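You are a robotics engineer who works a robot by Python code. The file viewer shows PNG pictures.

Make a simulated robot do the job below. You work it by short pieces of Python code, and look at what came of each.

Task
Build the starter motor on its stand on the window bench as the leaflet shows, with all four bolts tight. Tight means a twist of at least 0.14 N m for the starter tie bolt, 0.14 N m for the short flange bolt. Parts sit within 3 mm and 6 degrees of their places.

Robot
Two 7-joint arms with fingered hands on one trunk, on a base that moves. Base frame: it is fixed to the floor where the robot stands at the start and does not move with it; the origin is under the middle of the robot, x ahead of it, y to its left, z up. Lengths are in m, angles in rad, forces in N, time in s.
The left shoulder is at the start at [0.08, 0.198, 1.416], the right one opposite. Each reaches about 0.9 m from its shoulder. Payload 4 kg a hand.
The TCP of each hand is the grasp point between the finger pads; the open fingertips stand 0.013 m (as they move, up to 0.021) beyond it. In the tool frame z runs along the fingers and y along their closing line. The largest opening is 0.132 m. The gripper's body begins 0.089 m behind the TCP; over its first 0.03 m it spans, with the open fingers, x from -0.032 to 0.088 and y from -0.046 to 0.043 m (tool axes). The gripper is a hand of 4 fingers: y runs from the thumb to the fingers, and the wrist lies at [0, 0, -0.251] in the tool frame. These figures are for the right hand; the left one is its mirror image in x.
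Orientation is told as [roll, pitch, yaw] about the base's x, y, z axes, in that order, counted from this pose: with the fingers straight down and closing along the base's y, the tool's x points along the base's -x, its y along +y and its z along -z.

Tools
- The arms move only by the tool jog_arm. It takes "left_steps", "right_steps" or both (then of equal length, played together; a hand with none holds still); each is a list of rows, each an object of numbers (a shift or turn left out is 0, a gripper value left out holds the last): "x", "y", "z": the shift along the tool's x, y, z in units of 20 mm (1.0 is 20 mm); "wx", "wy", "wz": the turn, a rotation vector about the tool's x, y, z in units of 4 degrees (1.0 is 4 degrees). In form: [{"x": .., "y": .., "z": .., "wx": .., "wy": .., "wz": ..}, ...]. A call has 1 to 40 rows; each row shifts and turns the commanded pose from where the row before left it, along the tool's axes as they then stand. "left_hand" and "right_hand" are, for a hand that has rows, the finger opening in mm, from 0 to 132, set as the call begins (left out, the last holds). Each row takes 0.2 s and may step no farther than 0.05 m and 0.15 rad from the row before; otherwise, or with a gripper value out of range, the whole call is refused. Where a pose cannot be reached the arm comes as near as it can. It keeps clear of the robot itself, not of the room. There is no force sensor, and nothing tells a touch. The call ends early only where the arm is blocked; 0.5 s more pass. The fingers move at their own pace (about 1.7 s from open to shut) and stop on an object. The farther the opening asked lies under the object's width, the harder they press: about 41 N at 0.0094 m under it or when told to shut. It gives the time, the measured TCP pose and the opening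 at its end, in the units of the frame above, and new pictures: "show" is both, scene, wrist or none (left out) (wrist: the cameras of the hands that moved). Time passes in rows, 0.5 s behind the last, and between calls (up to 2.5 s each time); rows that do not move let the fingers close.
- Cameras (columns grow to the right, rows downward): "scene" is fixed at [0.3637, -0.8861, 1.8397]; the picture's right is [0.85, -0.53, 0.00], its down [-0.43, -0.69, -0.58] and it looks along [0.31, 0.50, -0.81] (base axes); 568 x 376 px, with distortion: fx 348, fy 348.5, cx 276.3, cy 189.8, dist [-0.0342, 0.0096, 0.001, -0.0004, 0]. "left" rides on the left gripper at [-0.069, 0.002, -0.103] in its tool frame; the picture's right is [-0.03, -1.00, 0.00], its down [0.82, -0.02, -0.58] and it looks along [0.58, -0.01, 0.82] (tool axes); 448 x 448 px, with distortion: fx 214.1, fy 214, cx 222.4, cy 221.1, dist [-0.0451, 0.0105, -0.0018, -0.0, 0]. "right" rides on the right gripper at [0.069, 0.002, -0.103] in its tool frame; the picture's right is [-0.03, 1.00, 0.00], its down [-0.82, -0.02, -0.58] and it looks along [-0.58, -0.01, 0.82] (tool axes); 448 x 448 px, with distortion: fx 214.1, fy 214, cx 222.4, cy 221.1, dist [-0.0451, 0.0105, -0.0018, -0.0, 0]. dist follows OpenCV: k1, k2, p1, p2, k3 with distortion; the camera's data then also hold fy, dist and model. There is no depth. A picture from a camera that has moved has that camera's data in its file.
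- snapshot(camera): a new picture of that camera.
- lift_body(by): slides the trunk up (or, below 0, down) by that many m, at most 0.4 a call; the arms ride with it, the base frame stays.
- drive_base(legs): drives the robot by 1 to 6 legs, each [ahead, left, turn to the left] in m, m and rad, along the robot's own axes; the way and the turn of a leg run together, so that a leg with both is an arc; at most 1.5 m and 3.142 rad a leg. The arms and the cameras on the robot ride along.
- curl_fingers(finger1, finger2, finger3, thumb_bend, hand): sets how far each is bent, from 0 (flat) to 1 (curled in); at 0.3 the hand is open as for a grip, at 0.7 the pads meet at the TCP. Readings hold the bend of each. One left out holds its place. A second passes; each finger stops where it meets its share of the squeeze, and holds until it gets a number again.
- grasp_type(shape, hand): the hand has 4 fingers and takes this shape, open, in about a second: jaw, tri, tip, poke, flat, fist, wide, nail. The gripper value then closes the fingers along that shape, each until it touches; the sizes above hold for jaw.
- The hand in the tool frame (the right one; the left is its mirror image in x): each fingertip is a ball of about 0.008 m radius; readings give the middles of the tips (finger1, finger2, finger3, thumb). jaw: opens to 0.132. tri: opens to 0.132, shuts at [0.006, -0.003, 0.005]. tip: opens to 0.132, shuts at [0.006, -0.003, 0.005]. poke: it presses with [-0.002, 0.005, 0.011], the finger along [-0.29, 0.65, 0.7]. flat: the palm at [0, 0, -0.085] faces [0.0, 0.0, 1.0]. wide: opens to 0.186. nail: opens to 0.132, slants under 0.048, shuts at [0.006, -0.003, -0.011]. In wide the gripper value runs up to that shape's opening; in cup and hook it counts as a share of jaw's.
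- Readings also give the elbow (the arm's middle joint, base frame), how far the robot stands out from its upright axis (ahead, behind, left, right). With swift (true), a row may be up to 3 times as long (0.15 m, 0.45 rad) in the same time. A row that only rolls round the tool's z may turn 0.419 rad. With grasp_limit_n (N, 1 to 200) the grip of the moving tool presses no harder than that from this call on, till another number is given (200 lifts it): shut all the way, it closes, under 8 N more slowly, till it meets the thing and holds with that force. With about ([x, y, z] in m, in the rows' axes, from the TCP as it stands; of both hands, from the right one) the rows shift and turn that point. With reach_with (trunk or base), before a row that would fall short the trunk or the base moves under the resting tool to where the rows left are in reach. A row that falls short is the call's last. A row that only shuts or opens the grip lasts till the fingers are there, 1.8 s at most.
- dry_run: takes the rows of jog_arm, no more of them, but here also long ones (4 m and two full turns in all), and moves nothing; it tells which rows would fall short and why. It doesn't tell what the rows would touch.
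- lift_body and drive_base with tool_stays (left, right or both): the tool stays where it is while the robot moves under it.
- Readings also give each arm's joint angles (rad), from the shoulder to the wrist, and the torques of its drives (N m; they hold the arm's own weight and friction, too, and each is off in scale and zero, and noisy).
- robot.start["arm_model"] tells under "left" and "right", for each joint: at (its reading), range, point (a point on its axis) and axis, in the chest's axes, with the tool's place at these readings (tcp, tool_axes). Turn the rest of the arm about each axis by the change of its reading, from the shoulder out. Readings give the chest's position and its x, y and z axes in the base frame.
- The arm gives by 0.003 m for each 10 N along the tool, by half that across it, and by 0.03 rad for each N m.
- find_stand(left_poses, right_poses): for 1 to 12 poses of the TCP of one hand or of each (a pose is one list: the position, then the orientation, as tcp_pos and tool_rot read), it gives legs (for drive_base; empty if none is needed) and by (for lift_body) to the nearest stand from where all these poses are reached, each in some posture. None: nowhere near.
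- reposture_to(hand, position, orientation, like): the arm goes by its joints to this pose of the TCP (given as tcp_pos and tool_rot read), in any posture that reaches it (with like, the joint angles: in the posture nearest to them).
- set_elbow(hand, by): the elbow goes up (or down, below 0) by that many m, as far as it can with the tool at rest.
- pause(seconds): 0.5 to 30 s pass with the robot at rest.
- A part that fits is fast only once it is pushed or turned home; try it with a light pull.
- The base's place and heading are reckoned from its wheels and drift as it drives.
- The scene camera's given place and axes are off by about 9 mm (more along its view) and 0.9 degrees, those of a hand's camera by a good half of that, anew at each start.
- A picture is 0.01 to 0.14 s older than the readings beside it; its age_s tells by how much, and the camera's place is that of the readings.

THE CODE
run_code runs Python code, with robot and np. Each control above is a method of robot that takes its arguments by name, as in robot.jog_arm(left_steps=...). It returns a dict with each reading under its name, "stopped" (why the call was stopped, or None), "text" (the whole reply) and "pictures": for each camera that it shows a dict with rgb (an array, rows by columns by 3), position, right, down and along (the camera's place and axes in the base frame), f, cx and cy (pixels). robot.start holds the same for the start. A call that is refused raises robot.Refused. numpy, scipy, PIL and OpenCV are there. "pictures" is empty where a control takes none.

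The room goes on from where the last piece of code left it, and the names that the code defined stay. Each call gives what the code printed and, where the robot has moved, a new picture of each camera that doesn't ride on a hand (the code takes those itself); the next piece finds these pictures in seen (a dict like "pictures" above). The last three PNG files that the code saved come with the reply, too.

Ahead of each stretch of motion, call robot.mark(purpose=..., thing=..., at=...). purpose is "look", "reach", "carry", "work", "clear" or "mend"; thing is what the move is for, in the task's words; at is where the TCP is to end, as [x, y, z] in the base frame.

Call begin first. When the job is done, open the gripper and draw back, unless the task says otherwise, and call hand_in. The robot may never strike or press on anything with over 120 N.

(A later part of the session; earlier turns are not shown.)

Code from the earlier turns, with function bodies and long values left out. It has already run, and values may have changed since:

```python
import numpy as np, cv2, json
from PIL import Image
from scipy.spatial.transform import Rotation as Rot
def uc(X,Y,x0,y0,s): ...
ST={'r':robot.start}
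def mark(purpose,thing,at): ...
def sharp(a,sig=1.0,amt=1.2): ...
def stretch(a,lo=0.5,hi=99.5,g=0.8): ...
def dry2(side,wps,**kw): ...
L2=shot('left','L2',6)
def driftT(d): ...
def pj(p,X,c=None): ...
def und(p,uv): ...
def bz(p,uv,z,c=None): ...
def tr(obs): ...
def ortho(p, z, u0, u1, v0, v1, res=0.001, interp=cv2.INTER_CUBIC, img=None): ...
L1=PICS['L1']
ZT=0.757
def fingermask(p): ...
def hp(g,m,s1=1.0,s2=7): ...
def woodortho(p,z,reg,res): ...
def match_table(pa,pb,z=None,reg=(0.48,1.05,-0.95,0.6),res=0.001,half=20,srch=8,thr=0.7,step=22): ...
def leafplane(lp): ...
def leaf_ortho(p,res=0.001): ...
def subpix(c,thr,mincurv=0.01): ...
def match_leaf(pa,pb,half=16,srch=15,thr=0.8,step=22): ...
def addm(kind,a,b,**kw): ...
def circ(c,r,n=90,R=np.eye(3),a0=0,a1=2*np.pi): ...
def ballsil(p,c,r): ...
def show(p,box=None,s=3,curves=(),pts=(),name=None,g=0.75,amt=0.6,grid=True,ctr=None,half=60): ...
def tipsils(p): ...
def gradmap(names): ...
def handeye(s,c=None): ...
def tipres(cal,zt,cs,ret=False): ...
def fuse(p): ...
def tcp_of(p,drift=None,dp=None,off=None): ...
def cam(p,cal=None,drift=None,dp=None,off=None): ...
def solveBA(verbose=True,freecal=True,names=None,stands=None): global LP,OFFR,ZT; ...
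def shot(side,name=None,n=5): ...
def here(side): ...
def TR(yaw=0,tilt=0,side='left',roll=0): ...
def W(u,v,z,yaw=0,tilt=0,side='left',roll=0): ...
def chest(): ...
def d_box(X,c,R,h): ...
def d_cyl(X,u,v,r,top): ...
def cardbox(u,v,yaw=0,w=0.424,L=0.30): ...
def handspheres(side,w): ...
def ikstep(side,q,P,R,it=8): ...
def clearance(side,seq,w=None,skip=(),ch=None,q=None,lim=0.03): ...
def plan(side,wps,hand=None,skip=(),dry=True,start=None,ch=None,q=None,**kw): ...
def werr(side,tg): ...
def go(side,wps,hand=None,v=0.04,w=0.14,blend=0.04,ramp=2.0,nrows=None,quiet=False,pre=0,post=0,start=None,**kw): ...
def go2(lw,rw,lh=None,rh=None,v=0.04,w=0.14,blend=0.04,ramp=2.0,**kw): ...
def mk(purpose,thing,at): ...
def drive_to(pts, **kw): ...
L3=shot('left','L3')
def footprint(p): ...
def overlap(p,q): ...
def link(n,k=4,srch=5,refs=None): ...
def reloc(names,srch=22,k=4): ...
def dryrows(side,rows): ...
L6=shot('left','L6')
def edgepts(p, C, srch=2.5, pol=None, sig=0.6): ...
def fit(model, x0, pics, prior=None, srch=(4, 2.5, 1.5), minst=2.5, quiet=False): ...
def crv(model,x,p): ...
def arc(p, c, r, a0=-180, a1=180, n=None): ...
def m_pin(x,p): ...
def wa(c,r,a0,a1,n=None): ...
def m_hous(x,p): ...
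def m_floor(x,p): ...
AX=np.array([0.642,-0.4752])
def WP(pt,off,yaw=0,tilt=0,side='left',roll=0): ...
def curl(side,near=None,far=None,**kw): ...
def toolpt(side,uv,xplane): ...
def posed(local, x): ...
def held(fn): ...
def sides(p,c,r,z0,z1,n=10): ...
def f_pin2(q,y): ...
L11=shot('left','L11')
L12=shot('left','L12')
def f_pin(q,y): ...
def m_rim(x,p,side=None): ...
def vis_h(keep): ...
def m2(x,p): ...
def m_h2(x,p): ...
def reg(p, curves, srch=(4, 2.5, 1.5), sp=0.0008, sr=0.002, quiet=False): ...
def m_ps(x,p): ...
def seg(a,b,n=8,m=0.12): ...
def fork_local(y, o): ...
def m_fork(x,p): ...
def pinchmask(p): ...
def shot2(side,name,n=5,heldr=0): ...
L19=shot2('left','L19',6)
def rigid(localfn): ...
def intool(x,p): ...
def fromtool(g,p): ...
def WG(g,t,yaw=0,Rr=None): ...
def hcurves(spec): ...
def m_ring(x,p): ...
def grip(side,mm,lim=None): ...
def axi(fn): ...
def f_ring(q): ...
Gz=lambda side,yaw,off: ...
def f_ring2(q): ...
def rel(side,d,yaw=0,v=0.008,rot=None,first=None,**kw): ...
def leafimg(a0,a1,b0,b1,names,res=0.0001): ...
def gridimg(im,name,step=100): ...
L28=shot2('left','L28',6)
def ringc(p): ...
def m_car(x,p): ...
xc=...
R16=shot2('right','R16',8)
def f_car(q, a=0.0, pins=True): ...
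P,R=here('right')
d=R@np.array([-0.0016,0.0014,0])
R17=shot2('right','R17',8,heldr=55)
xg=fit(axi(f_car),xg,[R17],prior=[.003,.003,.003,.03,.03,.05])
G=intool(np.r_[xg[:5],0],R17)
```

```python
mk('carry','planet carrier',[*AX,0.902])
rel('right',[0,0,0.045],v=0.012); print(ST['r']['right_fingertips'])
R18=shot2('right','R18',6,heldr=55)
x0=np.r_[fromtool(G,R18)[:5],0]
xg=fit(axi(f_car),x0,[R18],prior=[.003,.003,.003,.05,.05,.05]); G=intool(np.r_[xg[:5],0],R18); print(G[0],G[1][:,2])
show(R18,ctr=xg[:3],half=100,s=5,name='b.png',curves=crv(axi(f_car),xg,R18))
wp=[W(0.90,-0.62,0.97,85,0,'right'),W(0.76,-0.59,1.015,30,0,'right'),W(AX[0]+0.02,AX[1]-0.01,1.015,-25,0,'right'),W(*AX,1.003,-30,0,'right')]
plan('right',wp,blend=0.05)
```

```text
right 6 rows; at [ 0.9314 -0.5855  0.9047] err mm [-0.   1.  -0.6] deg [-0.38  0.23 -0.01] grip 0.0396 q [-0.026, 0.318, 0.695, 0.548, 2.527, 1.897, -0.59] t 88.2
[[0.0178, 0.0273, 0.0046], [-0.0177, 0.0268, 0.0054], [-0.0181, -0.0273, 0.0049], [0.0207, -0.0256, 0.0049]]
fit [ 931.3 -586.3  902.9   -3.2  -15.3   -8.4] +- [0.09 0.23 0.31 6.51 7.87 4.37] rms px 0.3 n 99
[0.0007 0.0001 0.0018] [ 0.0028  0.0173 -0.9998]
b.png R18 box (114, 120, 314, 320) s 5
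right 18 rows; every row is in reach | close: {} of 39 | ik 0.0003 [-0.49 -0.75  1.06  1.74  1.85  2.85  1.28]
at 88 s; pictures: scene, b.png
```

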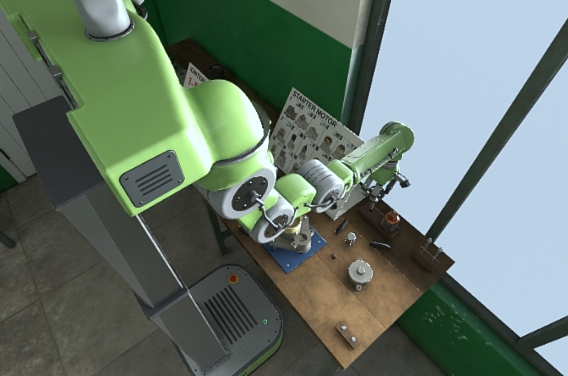

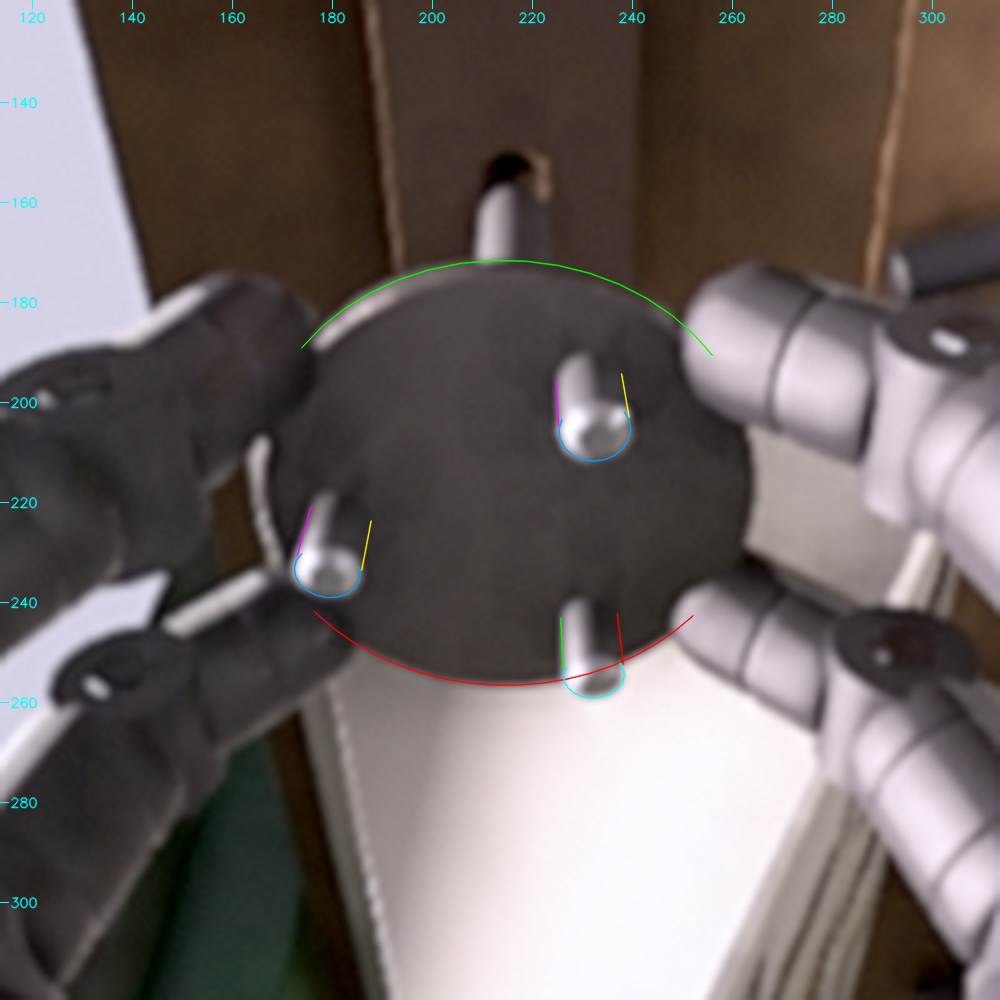

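```python
wp=[W(0.90,-0.615,0.965,85,0,'right'),W(0.77,-0.58,1.008,30,0,'right'),W(AX[0]+0.02,AX[1]-0.01,1.008,-25,0,'right'),W(*AX,0.995,-29.6,0,'right')]
plan('right',wp,blend=0.05,ramp=3)
r=go('right',wp,blend=0.05,ramp=3); print(r['right_fingertips'])
```

```text
right 19 rows; every row is in reach | close: {} of 38 | ik 0.0003 [-0.49 -0.71  1.    1.77  1.88  2.83  1.3 ]
right 19 rows; at [ 0.6424 -0.4759  0.9965] err mm [ 0.4 -0.7  1.5] deg [0.31 0.29 0.03] grip 0.0388 q [-0.473, -0.815, 1.148, 1.653, 2.053, 2.639, 1.464] t 93.1
[[0.0178, 0.0273, 0.0046], [-0.0177, 0.0268, 0.0054], [-0.0181, -0.0273, 0.0049], [0.0184, -0.0259, 0.0049]]
at 93 s; pictures: scene
```

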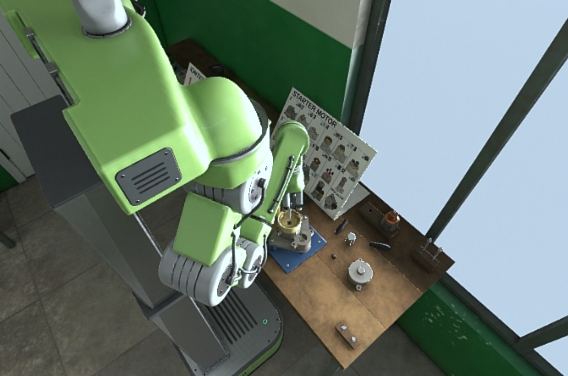

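```python
R19=shot2('right','R19',6,heldr=55); L29=shot2('left','L29',6)
x0=np.r_[fromtool(G,R19)[:5],0]; x0[3:5]=0
def shaft(q,z0=-.094,z1=-.01,r=.005): return sides(q,(0,0),r,z0,z1,24)
c1=crv(axi(lambda q,a:f_car(q,a)+shaft(q)+[arc(q,(0,0,-.0967),.005)]),x0,R19)
show(R19,ctr=[*AX,0.92],half=90,s=6,name='a.png',curves=c1+ringc(R19)+hcurves(['e-','s-']));show(L29,box=(145,270,295,420),s=7,name='b.png',curves=crv(axi(lambda q,a:shaft(q)+[arc(q,(0,0,-.0967),.005)]),x0,L29)+ringc(L29));
```

```text
a.png R19 box (127, 80, 307, 260) s 6
b.png L29 box (145, 270, 295, 420) s 7
at 93 s; pictures: a.png, b.png
```

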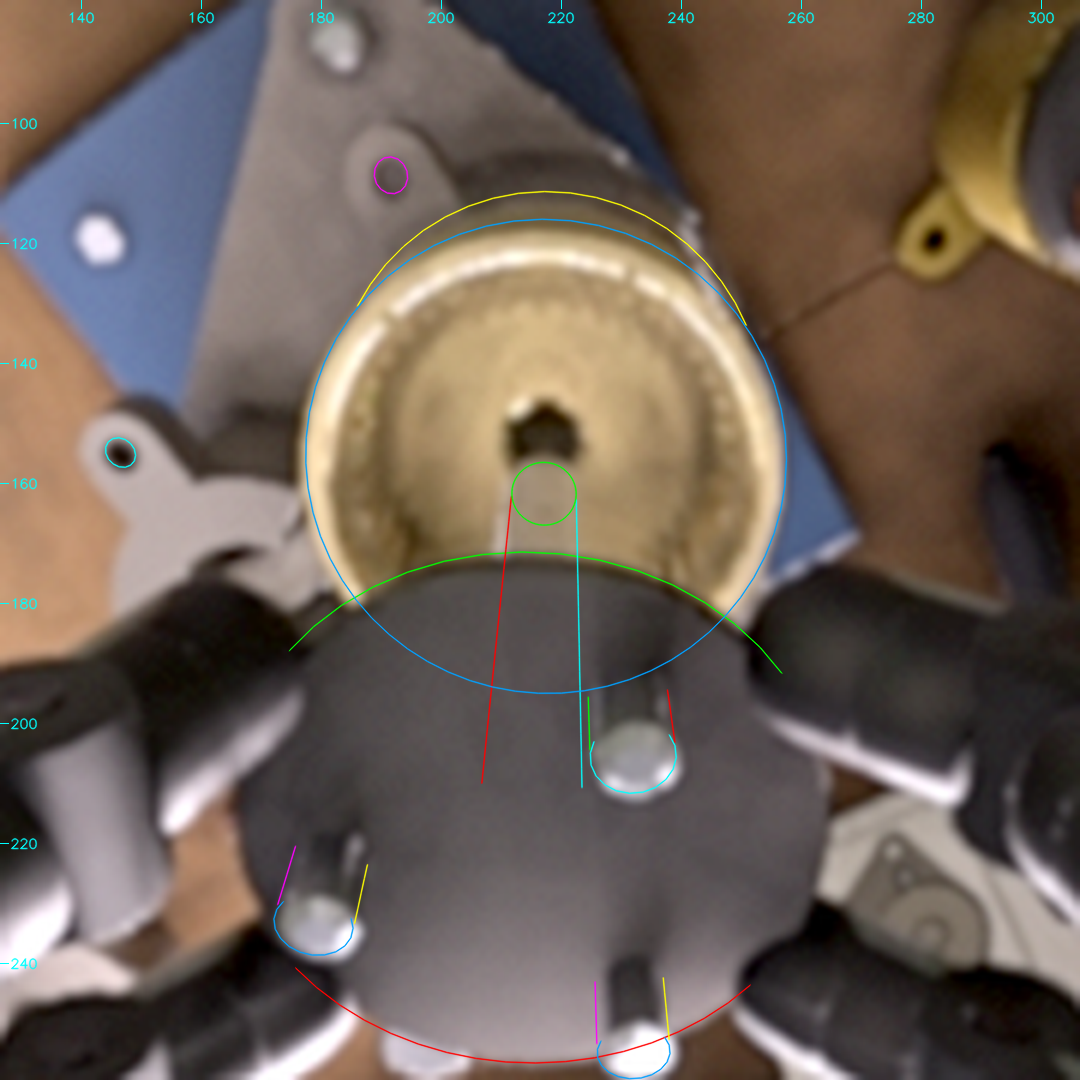

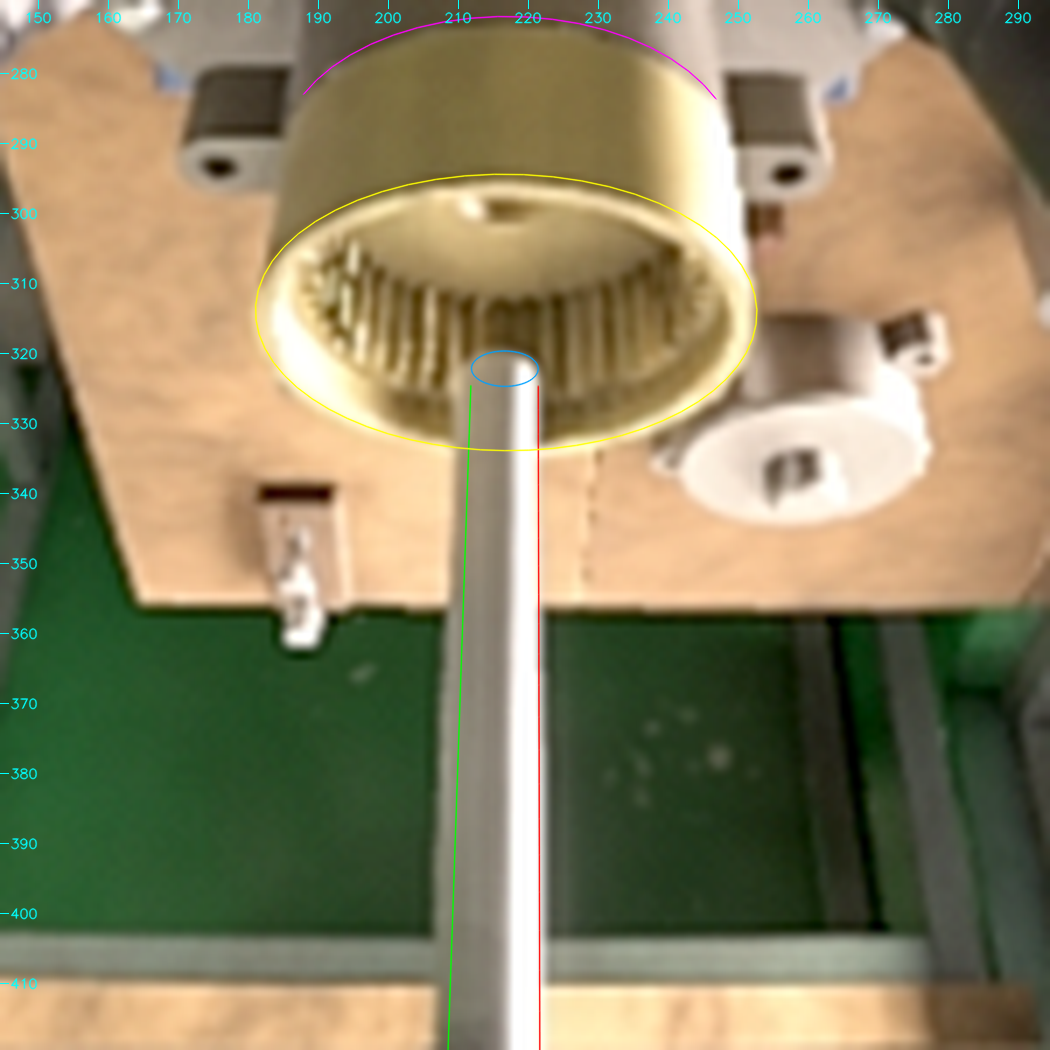

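```python
reg(R19,hcurves(['e-','s-',('rso',175,250)])); reg(L29,hcurves(['e-','e+']))
def m_rs(x,p):
    u,v,zt,ro=x
    if p['side']=='right': return [arc(p,(u,v,zt),ro,-110,110)]
    return [arc(p,(u,v,zt),ro,-165,165)]
xs=fit(m_rs,[*AX,0.891,0.038],[L28,L29,R19])
def f_c2(q,a,r,L):
    if q['side']=='right': return f_car(q,a)+sides(q,(0,0),r,-L+.003,-.072,8)+[arc(q,(0,0,-L+.0015),r,-70,70,10)]
    return sides(q,(0,0),r,-L+.004,-.015,30)+[arc(q,(0,0,-L+.0015),r,-50,50,8)]
xg=fit(axi(f_c2),np.r_[x0,.006,.0967],[R19,L29],prior=[.003,.003,.003,.05,.05,.05,.001,.002],srch=(2,1.5,1.2))
Rr=Rot.from_rotvec([xg[3],xg[4],0]).as_matrix(); tip=xg[:3]-Rr[:,2]*xg[7]; print('top',(xg[:2]-xs[:2])*1000,'tip',(tip[:2]-xs[:2])*1000,tip[2])
show(R19,ctr=[*AX,0.92],half=60,s=8,name='a.png',curves=crv(axi(f_c2),xg,R19)+crv(m_rs,xs,R19));show(L29,box=(145,270,295,420),s=6,name='b.png',curves=crv(axi(f_c2),xg,L29)+crv(m_rs,xs,L29));
```

```text
reg R19 [-0.5  0.2 -0.1  0.1  0.3 -0.3] rms px 0.26 40
reg L29 [ 0.4  0.1 -0.3  0.3 -0.1  0.5] rms px 0.11 32
fit [ 642.7 -476.4  891.4   38.3] +- [0.12 0.19 0.17 0.1 ] rms px 0.36 n 138
fit [ 641.8 -475.2  994.4   -8.7    8.3    4.6    6.2   97.6] +- [0.11 0.09 0.2  2.47 2.01 4.55 0.08 0.39] rms px 0.29 n 194
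top [-0.8782  1.1309] tip [-1.6907  0.2822] 0.8967751613045801
a.png R19 box (157, 111, 277, 231) s 8
b.png L29 box (145, 270, 295, 420) s 6
at 93 s; pictures: a.png, b.png
```

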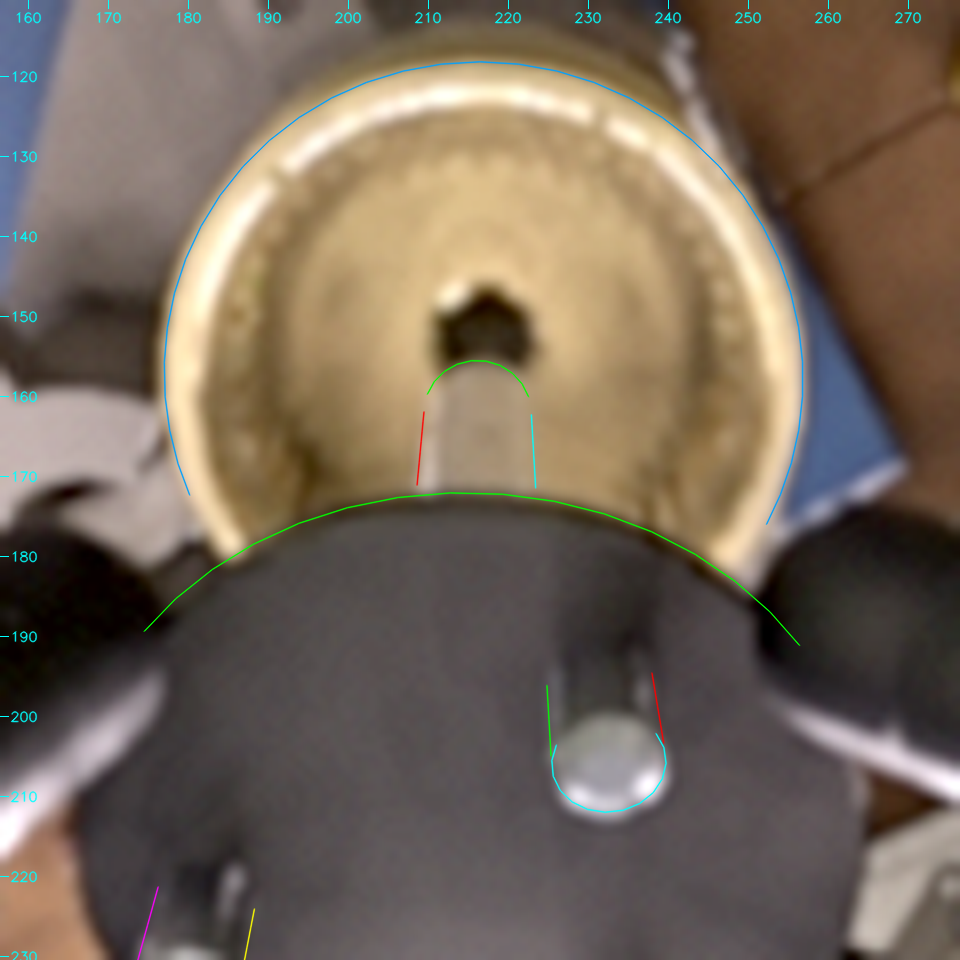

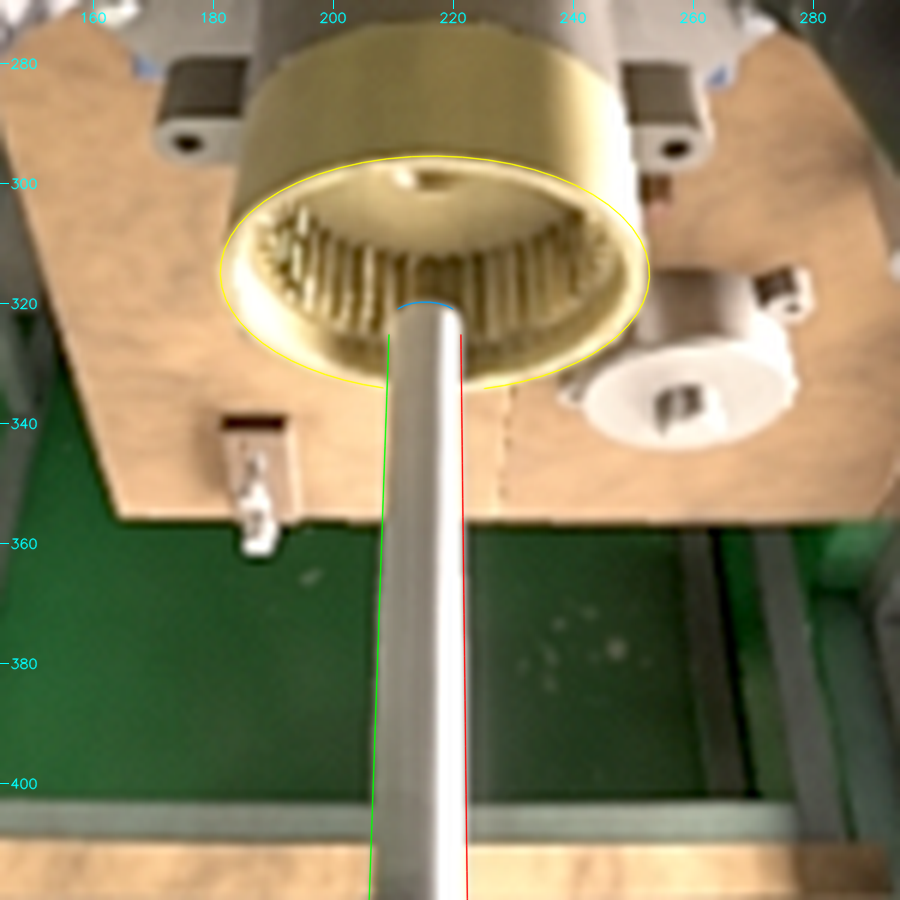

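```python
def Gof(x,p,yaw=0):
    P,R=tcp_of(p); Rr=Rot.from_rotvec([x[3],x[4],0]).as_matrix()@Rot.from_euler('z',yaw).as_matrix(); return R.T@(np.array(x[:3])-P),R.T@Rr
G=Gof(xg,R19,xg[5]); CT=np.array([0.6426,-0.4760])
wp=[WG(G,[*CT,0.98]),WG(G,[*CT,0.868+0.0976])]
go('right',wp,v=0.012,blend=0.004);
```

```text
right 5 rows; at [ 0.6422 -0.4764  0.9661] err mm [-0.6  0.1 -1.5] deg [-0.1  -0.51 -0.18] grip 0.0387 q [-0.473, -0.742, 0.963, 1.724, 2.161, 2.503, 1.58] t 94.6
at 95 s; pictures: scene
```

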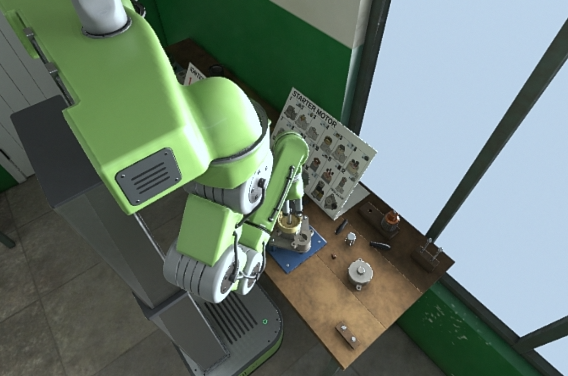

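```python
R20=shot2('right','R20',6,heldr=55); L30=shot2('left','L30',6)
reg(R20,hcurves(['e-','s-',('rso',175,250)])+m_rs(xs,R20)); reg(L30,hcurves(['e-','e+'])+[arc(L30,xs[:3],xs[3],-150,150)])
x0=fromtool(G,R20); x0=np.r_[x0[:3],0,0,0,xg[6:]]
def f_c3(q,a,r,L):
    if q['side']=='right': return f_car(q,a)+sides(q,(0,0),r,-L+.003,-.072,8)
    return sides(q,(0,0),r,-L+.035,-.015,30)+sides(q,(0,0),r,-L+.006,-L+.022,8)
xg2=fit(axi(f_c3),x0,[R20,L30],prior=[.003,.003,.003,.05,.05,.05,.0001,.0001],srch=(2,1.5,1.2))
Rr=Rot.from_rotvec([xg2[3],xg2[4],0]).as_matrix(); tip=xg2[:3]-Rr[:,2]*xg2[7]; print('top',(xg2[:2]-CT)*1000,'tip',(tip[:2]-CT)*1000,tip[2])
show(R20,ctr=[*AX,0.90],half=60,s=8,name='a.png',curves=crv(axi(f_c3),xg2,R20));show(L30,box=(165,280,270,385),s=8,name='b.png');
```

```text
reg R20 [-0.6  0.1  0.2 -0.1  0.5 -0.4] rms px 0.29 72
reg L30 [ 0.4  0.2 -0.3  0.1 -0.   0.5] rms px 0.29 79
fit [ 641.5 -475.7  964.3    2.    -8.    -1.5    6.2   97.6] +- [0.1  0.1  0.2  3.31 2.28 4.72 0.06 0.1 ] rms px 0.31 n 184
top [-1.1443  0.3353] tip [-0.3669  0.5265] 0.8667122020920088
a.png R20 box (156, 115, 276, 235) s 8
b.png L30 box (165, 280, 270, 385) s 8
at 95 s; pictures: a.png, b.png
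```

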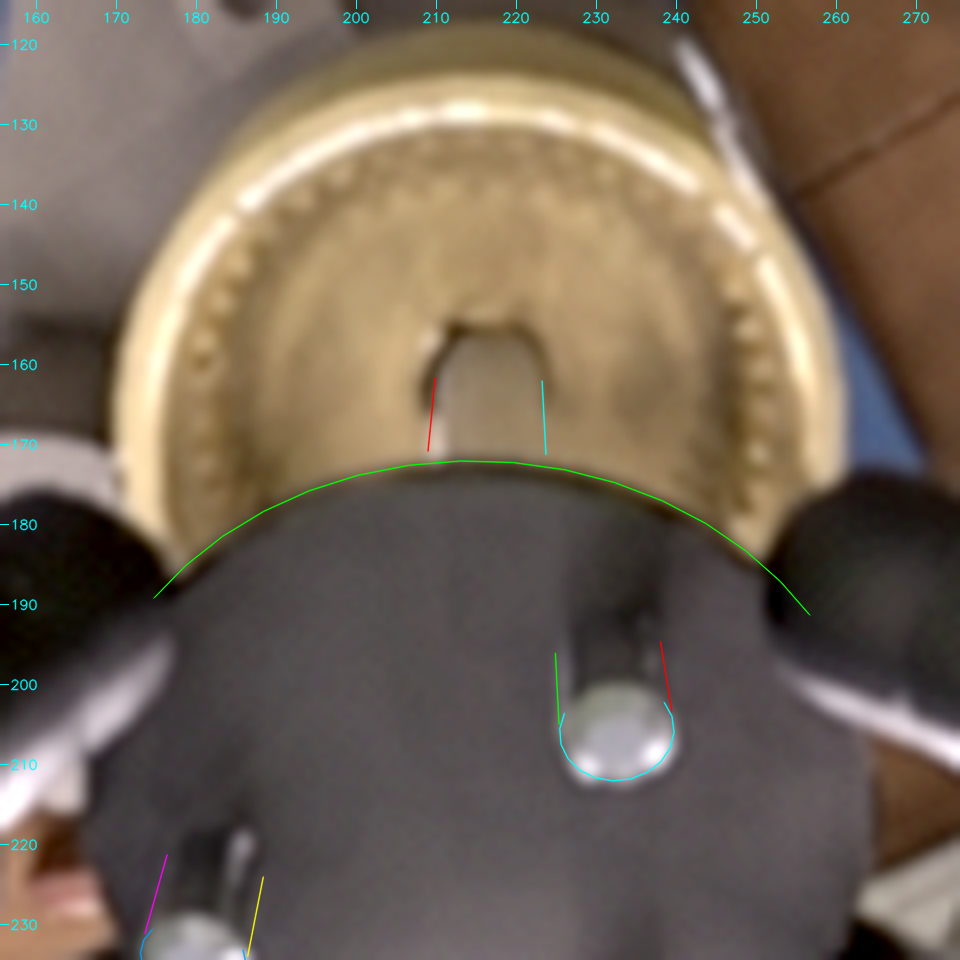

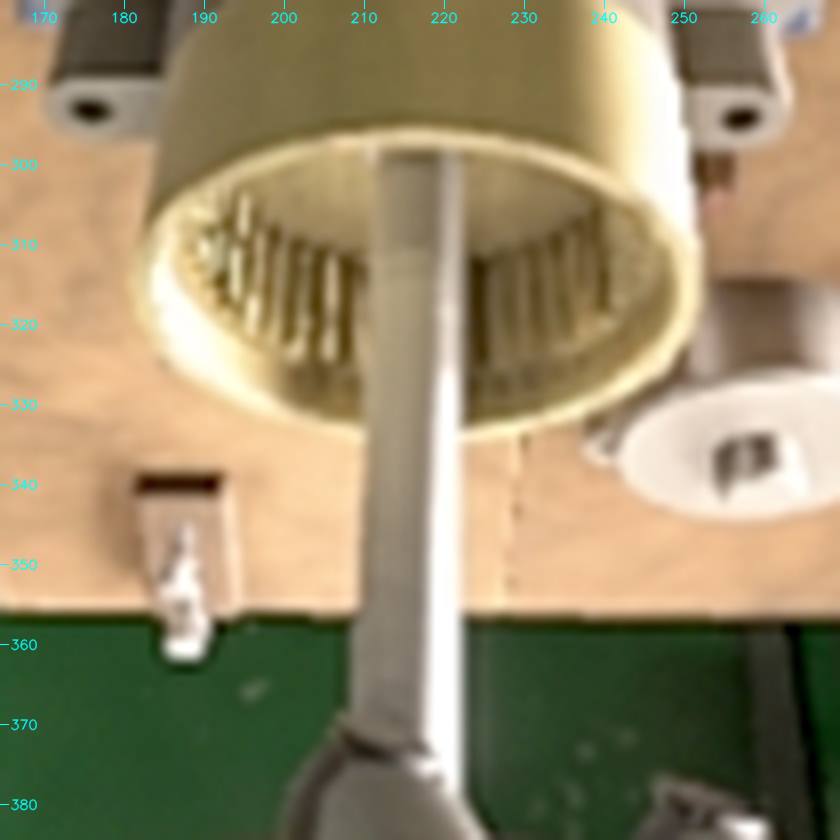

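```python
rel('right',[0.0004,0,-0.015],v=0.004)
R21=shot2('right','R21',4,heldr=55)
x0=np.r_[fromtool(G,R21)[:3],0,0,0]
x1=fit(axi(f_car),x0,[R21],prior=[.003,.003,.003,.05,.05,.05]); g=Gof(x1,R21); print(g[0],g[1][:,2],'before',G[0],G[1][:,2]); print(ST['r']['right_joint torques'])
show(R21,ctr=[*AX,0.92],half=70,s=6,name='a.png',curves=crv(axi(f_car),x1,R21));
```

```text
right 6 rows; at [ 0.642  -0.4755  0.9505] err mm [ 0.1  0.8 -0.8] deg [-0.09  0.1   0.03] grip 0.0388 q [-0.476, -0.707, 0.894, 1.728, 2.206, 2.442, 1.628] t 96.3
fit [ 641.9 -474.6  948.7    7.2   -5.2    1.5] +- [0.19 0.16 0.32 8.46 7.4  5.15] rms px 0.35 n 96
[0.0006 0.0006 0.0018] [-0.0021  0.0053 -1.    ] before [0.0004 0.0003 0.002 ] [ 0.0045  0.0138 -0.9999]
[-0.34, 3.34, 9.23, 6.62, 0.1, 0.05, 0.08]
a.png R21 box (145, 126, 285, 266) s 6
at 96 s; pictures: scene, a.png
```

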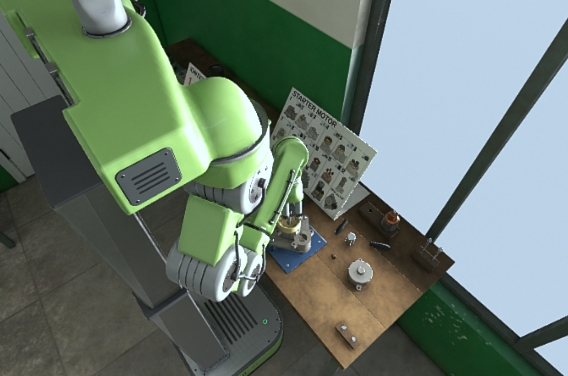

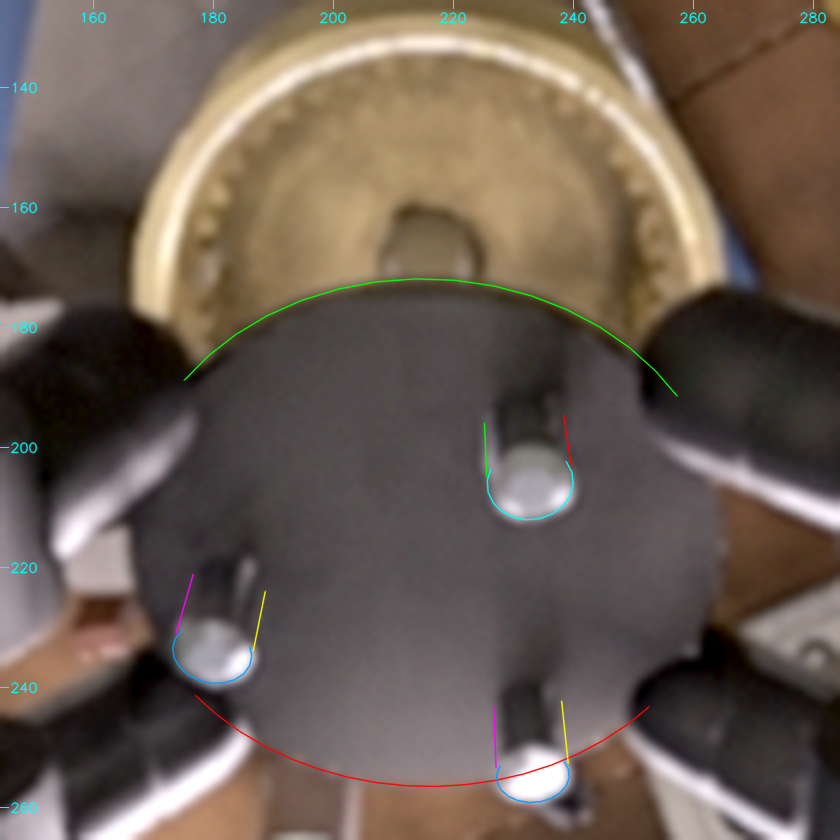

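```python
P,R=here('right')
go('right',[(np.array([0.6423,-0.4757,0.9058]),R)],v=0.008)
R22=shot2('right','R22',4,heldr=55)
x1=fit(axi(f_car),np.r_[fromtool(G,R22)[:3],0,0,0],[R22],prior=[.003,.003,.003,.05,.05,.05]); g=Gof(x1,R22); print(g[0],g[1][:,2])
if abs(g[0][2]-0.0018)<0.0015:
    mk('clear','planet carrier',here('right')[0]); grip('right',56)
```

```text
right 8 rows; at [ 0.6423 -0.4765  0.9061] err mm [ 0.  -0.8  0.3] deg [-0.01 -0.   -0.02] grip 0.0388 q [-0.475, -0.634, 0.728, 1.717, 2.334, 2.257, 1.756] t 98.4
fit [ 642.2 -475.8  904.     0.7   -1.1   -1.7] +- [0.2  0.15 0.31 8.44 7.49 4.67] rms px 0.36 n 102
[0.0004 0.0005 0.0021] [-0.0026  0.013  -0.9999]
right tips [[0.0185, 0.0348, 0.0049], [-0.0178, 0.0359, 0.0058], [-0.0183, -0.0348, 0.0048], [0.0186, -0.0351, 0.0048]] bend [0.54, 0.53, 0.53, 0.53] grip 0.0549 t 99.6
at 100 s; pictures: scene
```

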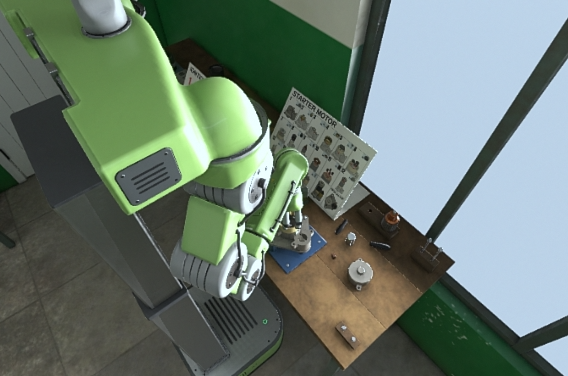

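```python
R23=shot2('right','R23',8); L31=shot2('left','L31',6)
reg(R23,hcurves(['e-','s-'])+[arc(R23,xs[:3],xs[3],-45,45),arc(R23,xs[:3],xs[3],140,220)])
x0=np.r_[*CT,0.869,0,0,0]
show(R23,ctr=[*AX,0.885],half=75,s=7,name='a.png',curves=crv(axi(f_car),x0,R23));show(L31,box=(165,270,270,360),s=8,name='b.png');
```

```text
reg R23 [ 0.  -0.1  0.3  0.3 -0.1 -0.6] rms px 0.39 52
a.png R23 box (141, 127, 291, 277) s 7
b.png L31 box (165, 270, 270, 360) s 8
at 100 s; pictures: a.png, b.png
```

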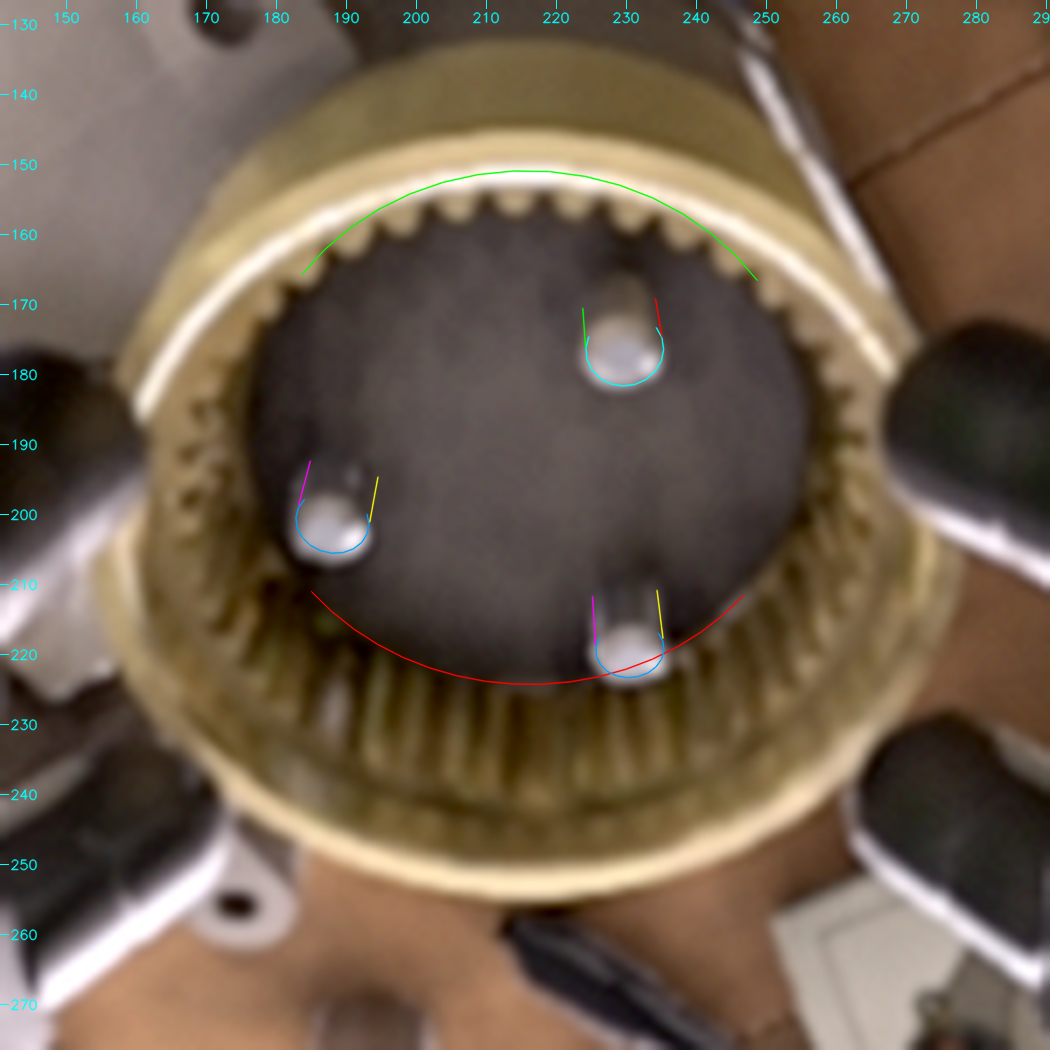

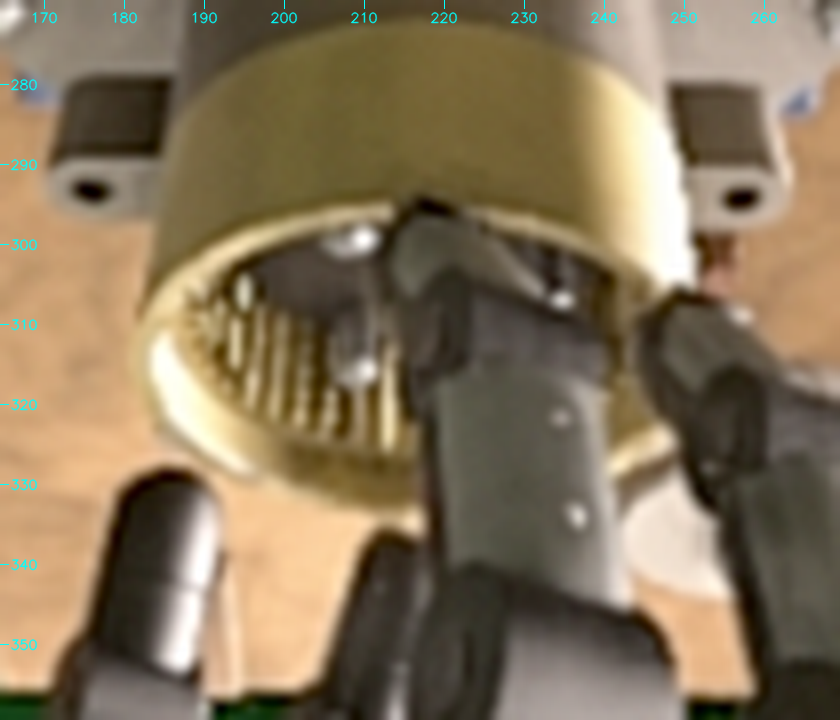

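```python
def m_pins(x,p):
    u,v,zt,a,r0,rp=x; out=[]
    for k in range(3):
        c=(u+rp*np.cos(a+k*2.0944),v+rp*np.sin(a+k*2.0944)); out+=[arc(p,(*c,zt),r0,60,300,14)]
    return out
xp=fit(m_pins,[*CT,0.881,0,0.0034,0.0184],[R23],prior=[.003,.003,.003,.05,.001,.0001],srch=(2,1.5))
P1,e=tr([(L19,(397.3,114)),(L2,uc(709,472,0,0,3)),(L3,uc(421,573,0,0,3)),(L1,uc(232,167,0,0,2))]); print(P1,e)
P3,e=tr([(L6,uc(542,718,0,0,3)),(L11,uc(575,868,0,0,3)),(L12,(189.8,310.3))]); print(P3,e)
P2,e=tr([(L3,uc(1212,376,0,0,3)),(L6,uc(316,22,0,0,3))]); print(P2,e)
show(L19,ctr=P1,half=35,s=14,name='a.png',curves=[circ(P1,.013),circ(P1,.004),circ([P1[0],P1[1],ZT],.013)]);show(L6,box=(80,0,140,40),s=14,name='b.png');
```

```text
fit [ 642.6 -476.2  881.1    9.5    3.3   18.4] +- [0.48 0.33 0.98 6.4  0.12 0.1 ] rms px 0.3 n 42
[ 0.6485 -0.188   0.7696] [[np.float64(-2.2), np.float64(-0.0)], [np.float64(-0.1), np.float64(0.6)], [np.float64(-0.2), np.float64(0.1)], [np.float64(-0.3), np.float64(0.1)]]
[0.7113 0.3458 0.7708] [[np.float64(0.0), np.float64(0.2)], [np.float64(-0.1), np.float64(-0.7)], [np.float64(0.1), np.float64(0.4)]]
[0.5356 0.172  0.7703] [[np.float64(0.2), np.float64(-0.4)], [np.float64(-0.3), np.float64(0.6)]]
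a.png L19 box (360, 78, 430, 148) s 14
b.png L6 box (80, 0, 140, 40) s 14
at 100 s; pictures: a.png, b.png
```

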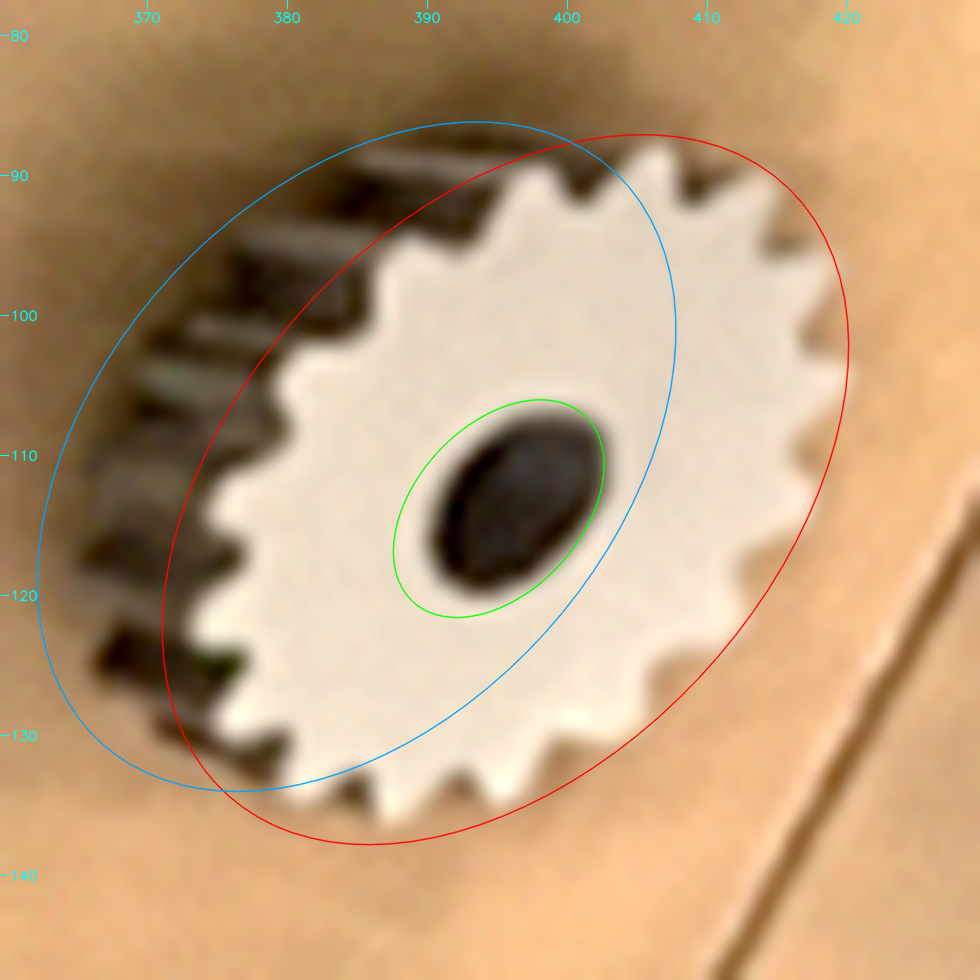

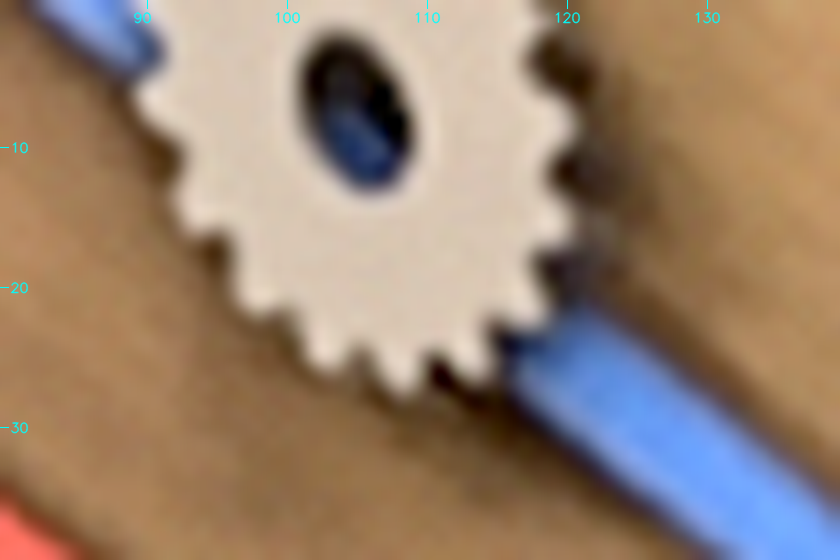

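```python
RC=np.array([0.6427,-0.4763])
def polar(p,c,z,r0,r1,nr=40,na=1440):
    a=np.arange(na)*2*np.pi/na; r=np.linspace(r0,r1,nr); A,Rr=np.meshgrid(a,r)
    uv=pj(p,np.c_[(c[0]+Rr*np.cos(A)).ravel(),(c[1]+Rr*np.sin(A)).ravel(),np.full(A.size,z)]).astype(np.float32)
    return cv2.remap(p['rgb'].astype(np.float32),uv[:,0].reshape(A.shape),uv[:,1].reshape(A.shape),cv2.INTER_CUBIC)
ims=[np.array(Image.fromarray(stretch(sharp(ortho(p,0.8845,RC[0]-.042,RC[0]+.042,RC[1]-.042,RC[1]+.042,0.00012),6,1.0),g=0.7))) for p in (R23,R21)]
Image.fromarray(np.hstack(ims)).save('a.png')
a=np.arange(1440)*2*np.pi/1440
for p in (R23,R21):
    g=polar(p,RC,0.8845,0.0295,0.0312).mean((0,2)); g=g-cv2.GaussianBlur(g[None],(0,0),30)[0]
    wdw=np.exp(-0.5*((a-np.radians(150))/0.55)**2)
    sp=[(abs((g*wdw*np.exp(-1j*n*a)).sum()),n) for n in np.arange(34,52,0.5)]; print(sorted(sp)[-4:])
    for n in (42,43,44): print(n,np.degrees(-np.angle((g*wdw*np.exp(-1j*n*a)).sum())/n))
def m_rec(x,p):
    zs,rr,ri=x; return [arc(p,(*RC,zs),rr,135,225),arc(p,(*RC,0.8914),ri,135,225)]
xrc=fit(m_rec,[0.885,0.0345,0.0352],[R23,L28],prior=[.005,.001,.002],srch=(2,1.5))
show(R23,ctr=[*AX,0.885],half=75,s=7,name='b.png',curves=crv(m_rec,xrc,R23));
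```

```text
[(np.float64(2811.934619970679), np.float64(41.5)), (np.float64(3026.3899061508146), np.float64(43.0)), (np.float64(3047.1568154634624), np.float64(42.0)), (np.float64(3122.5056658256844), np.float64(42.5))]
42 2.8497481588964435
43 -2.108134503901403
44 1.3352411643562092
[(np.float64(457.5004234022052), np.float64(41.5)), (np.float64(487.18450828196177), np.float64(43.0)), (np.float64(490.85613992073945), np.float64(42.0)), (np.float64(504.6290089518368), np.float64(42.5))]
42 0.7615869486634683
43 -3.6562445818466416
44 0.15059206825553068
fit [883.7  35.1  34.6] +- [0.55 0.54 0.17] rms px 0.33 n 59
b.png R23 box (141, 127, 291, 277) s 7
at 100 s; pictures: a.png, b.png
```

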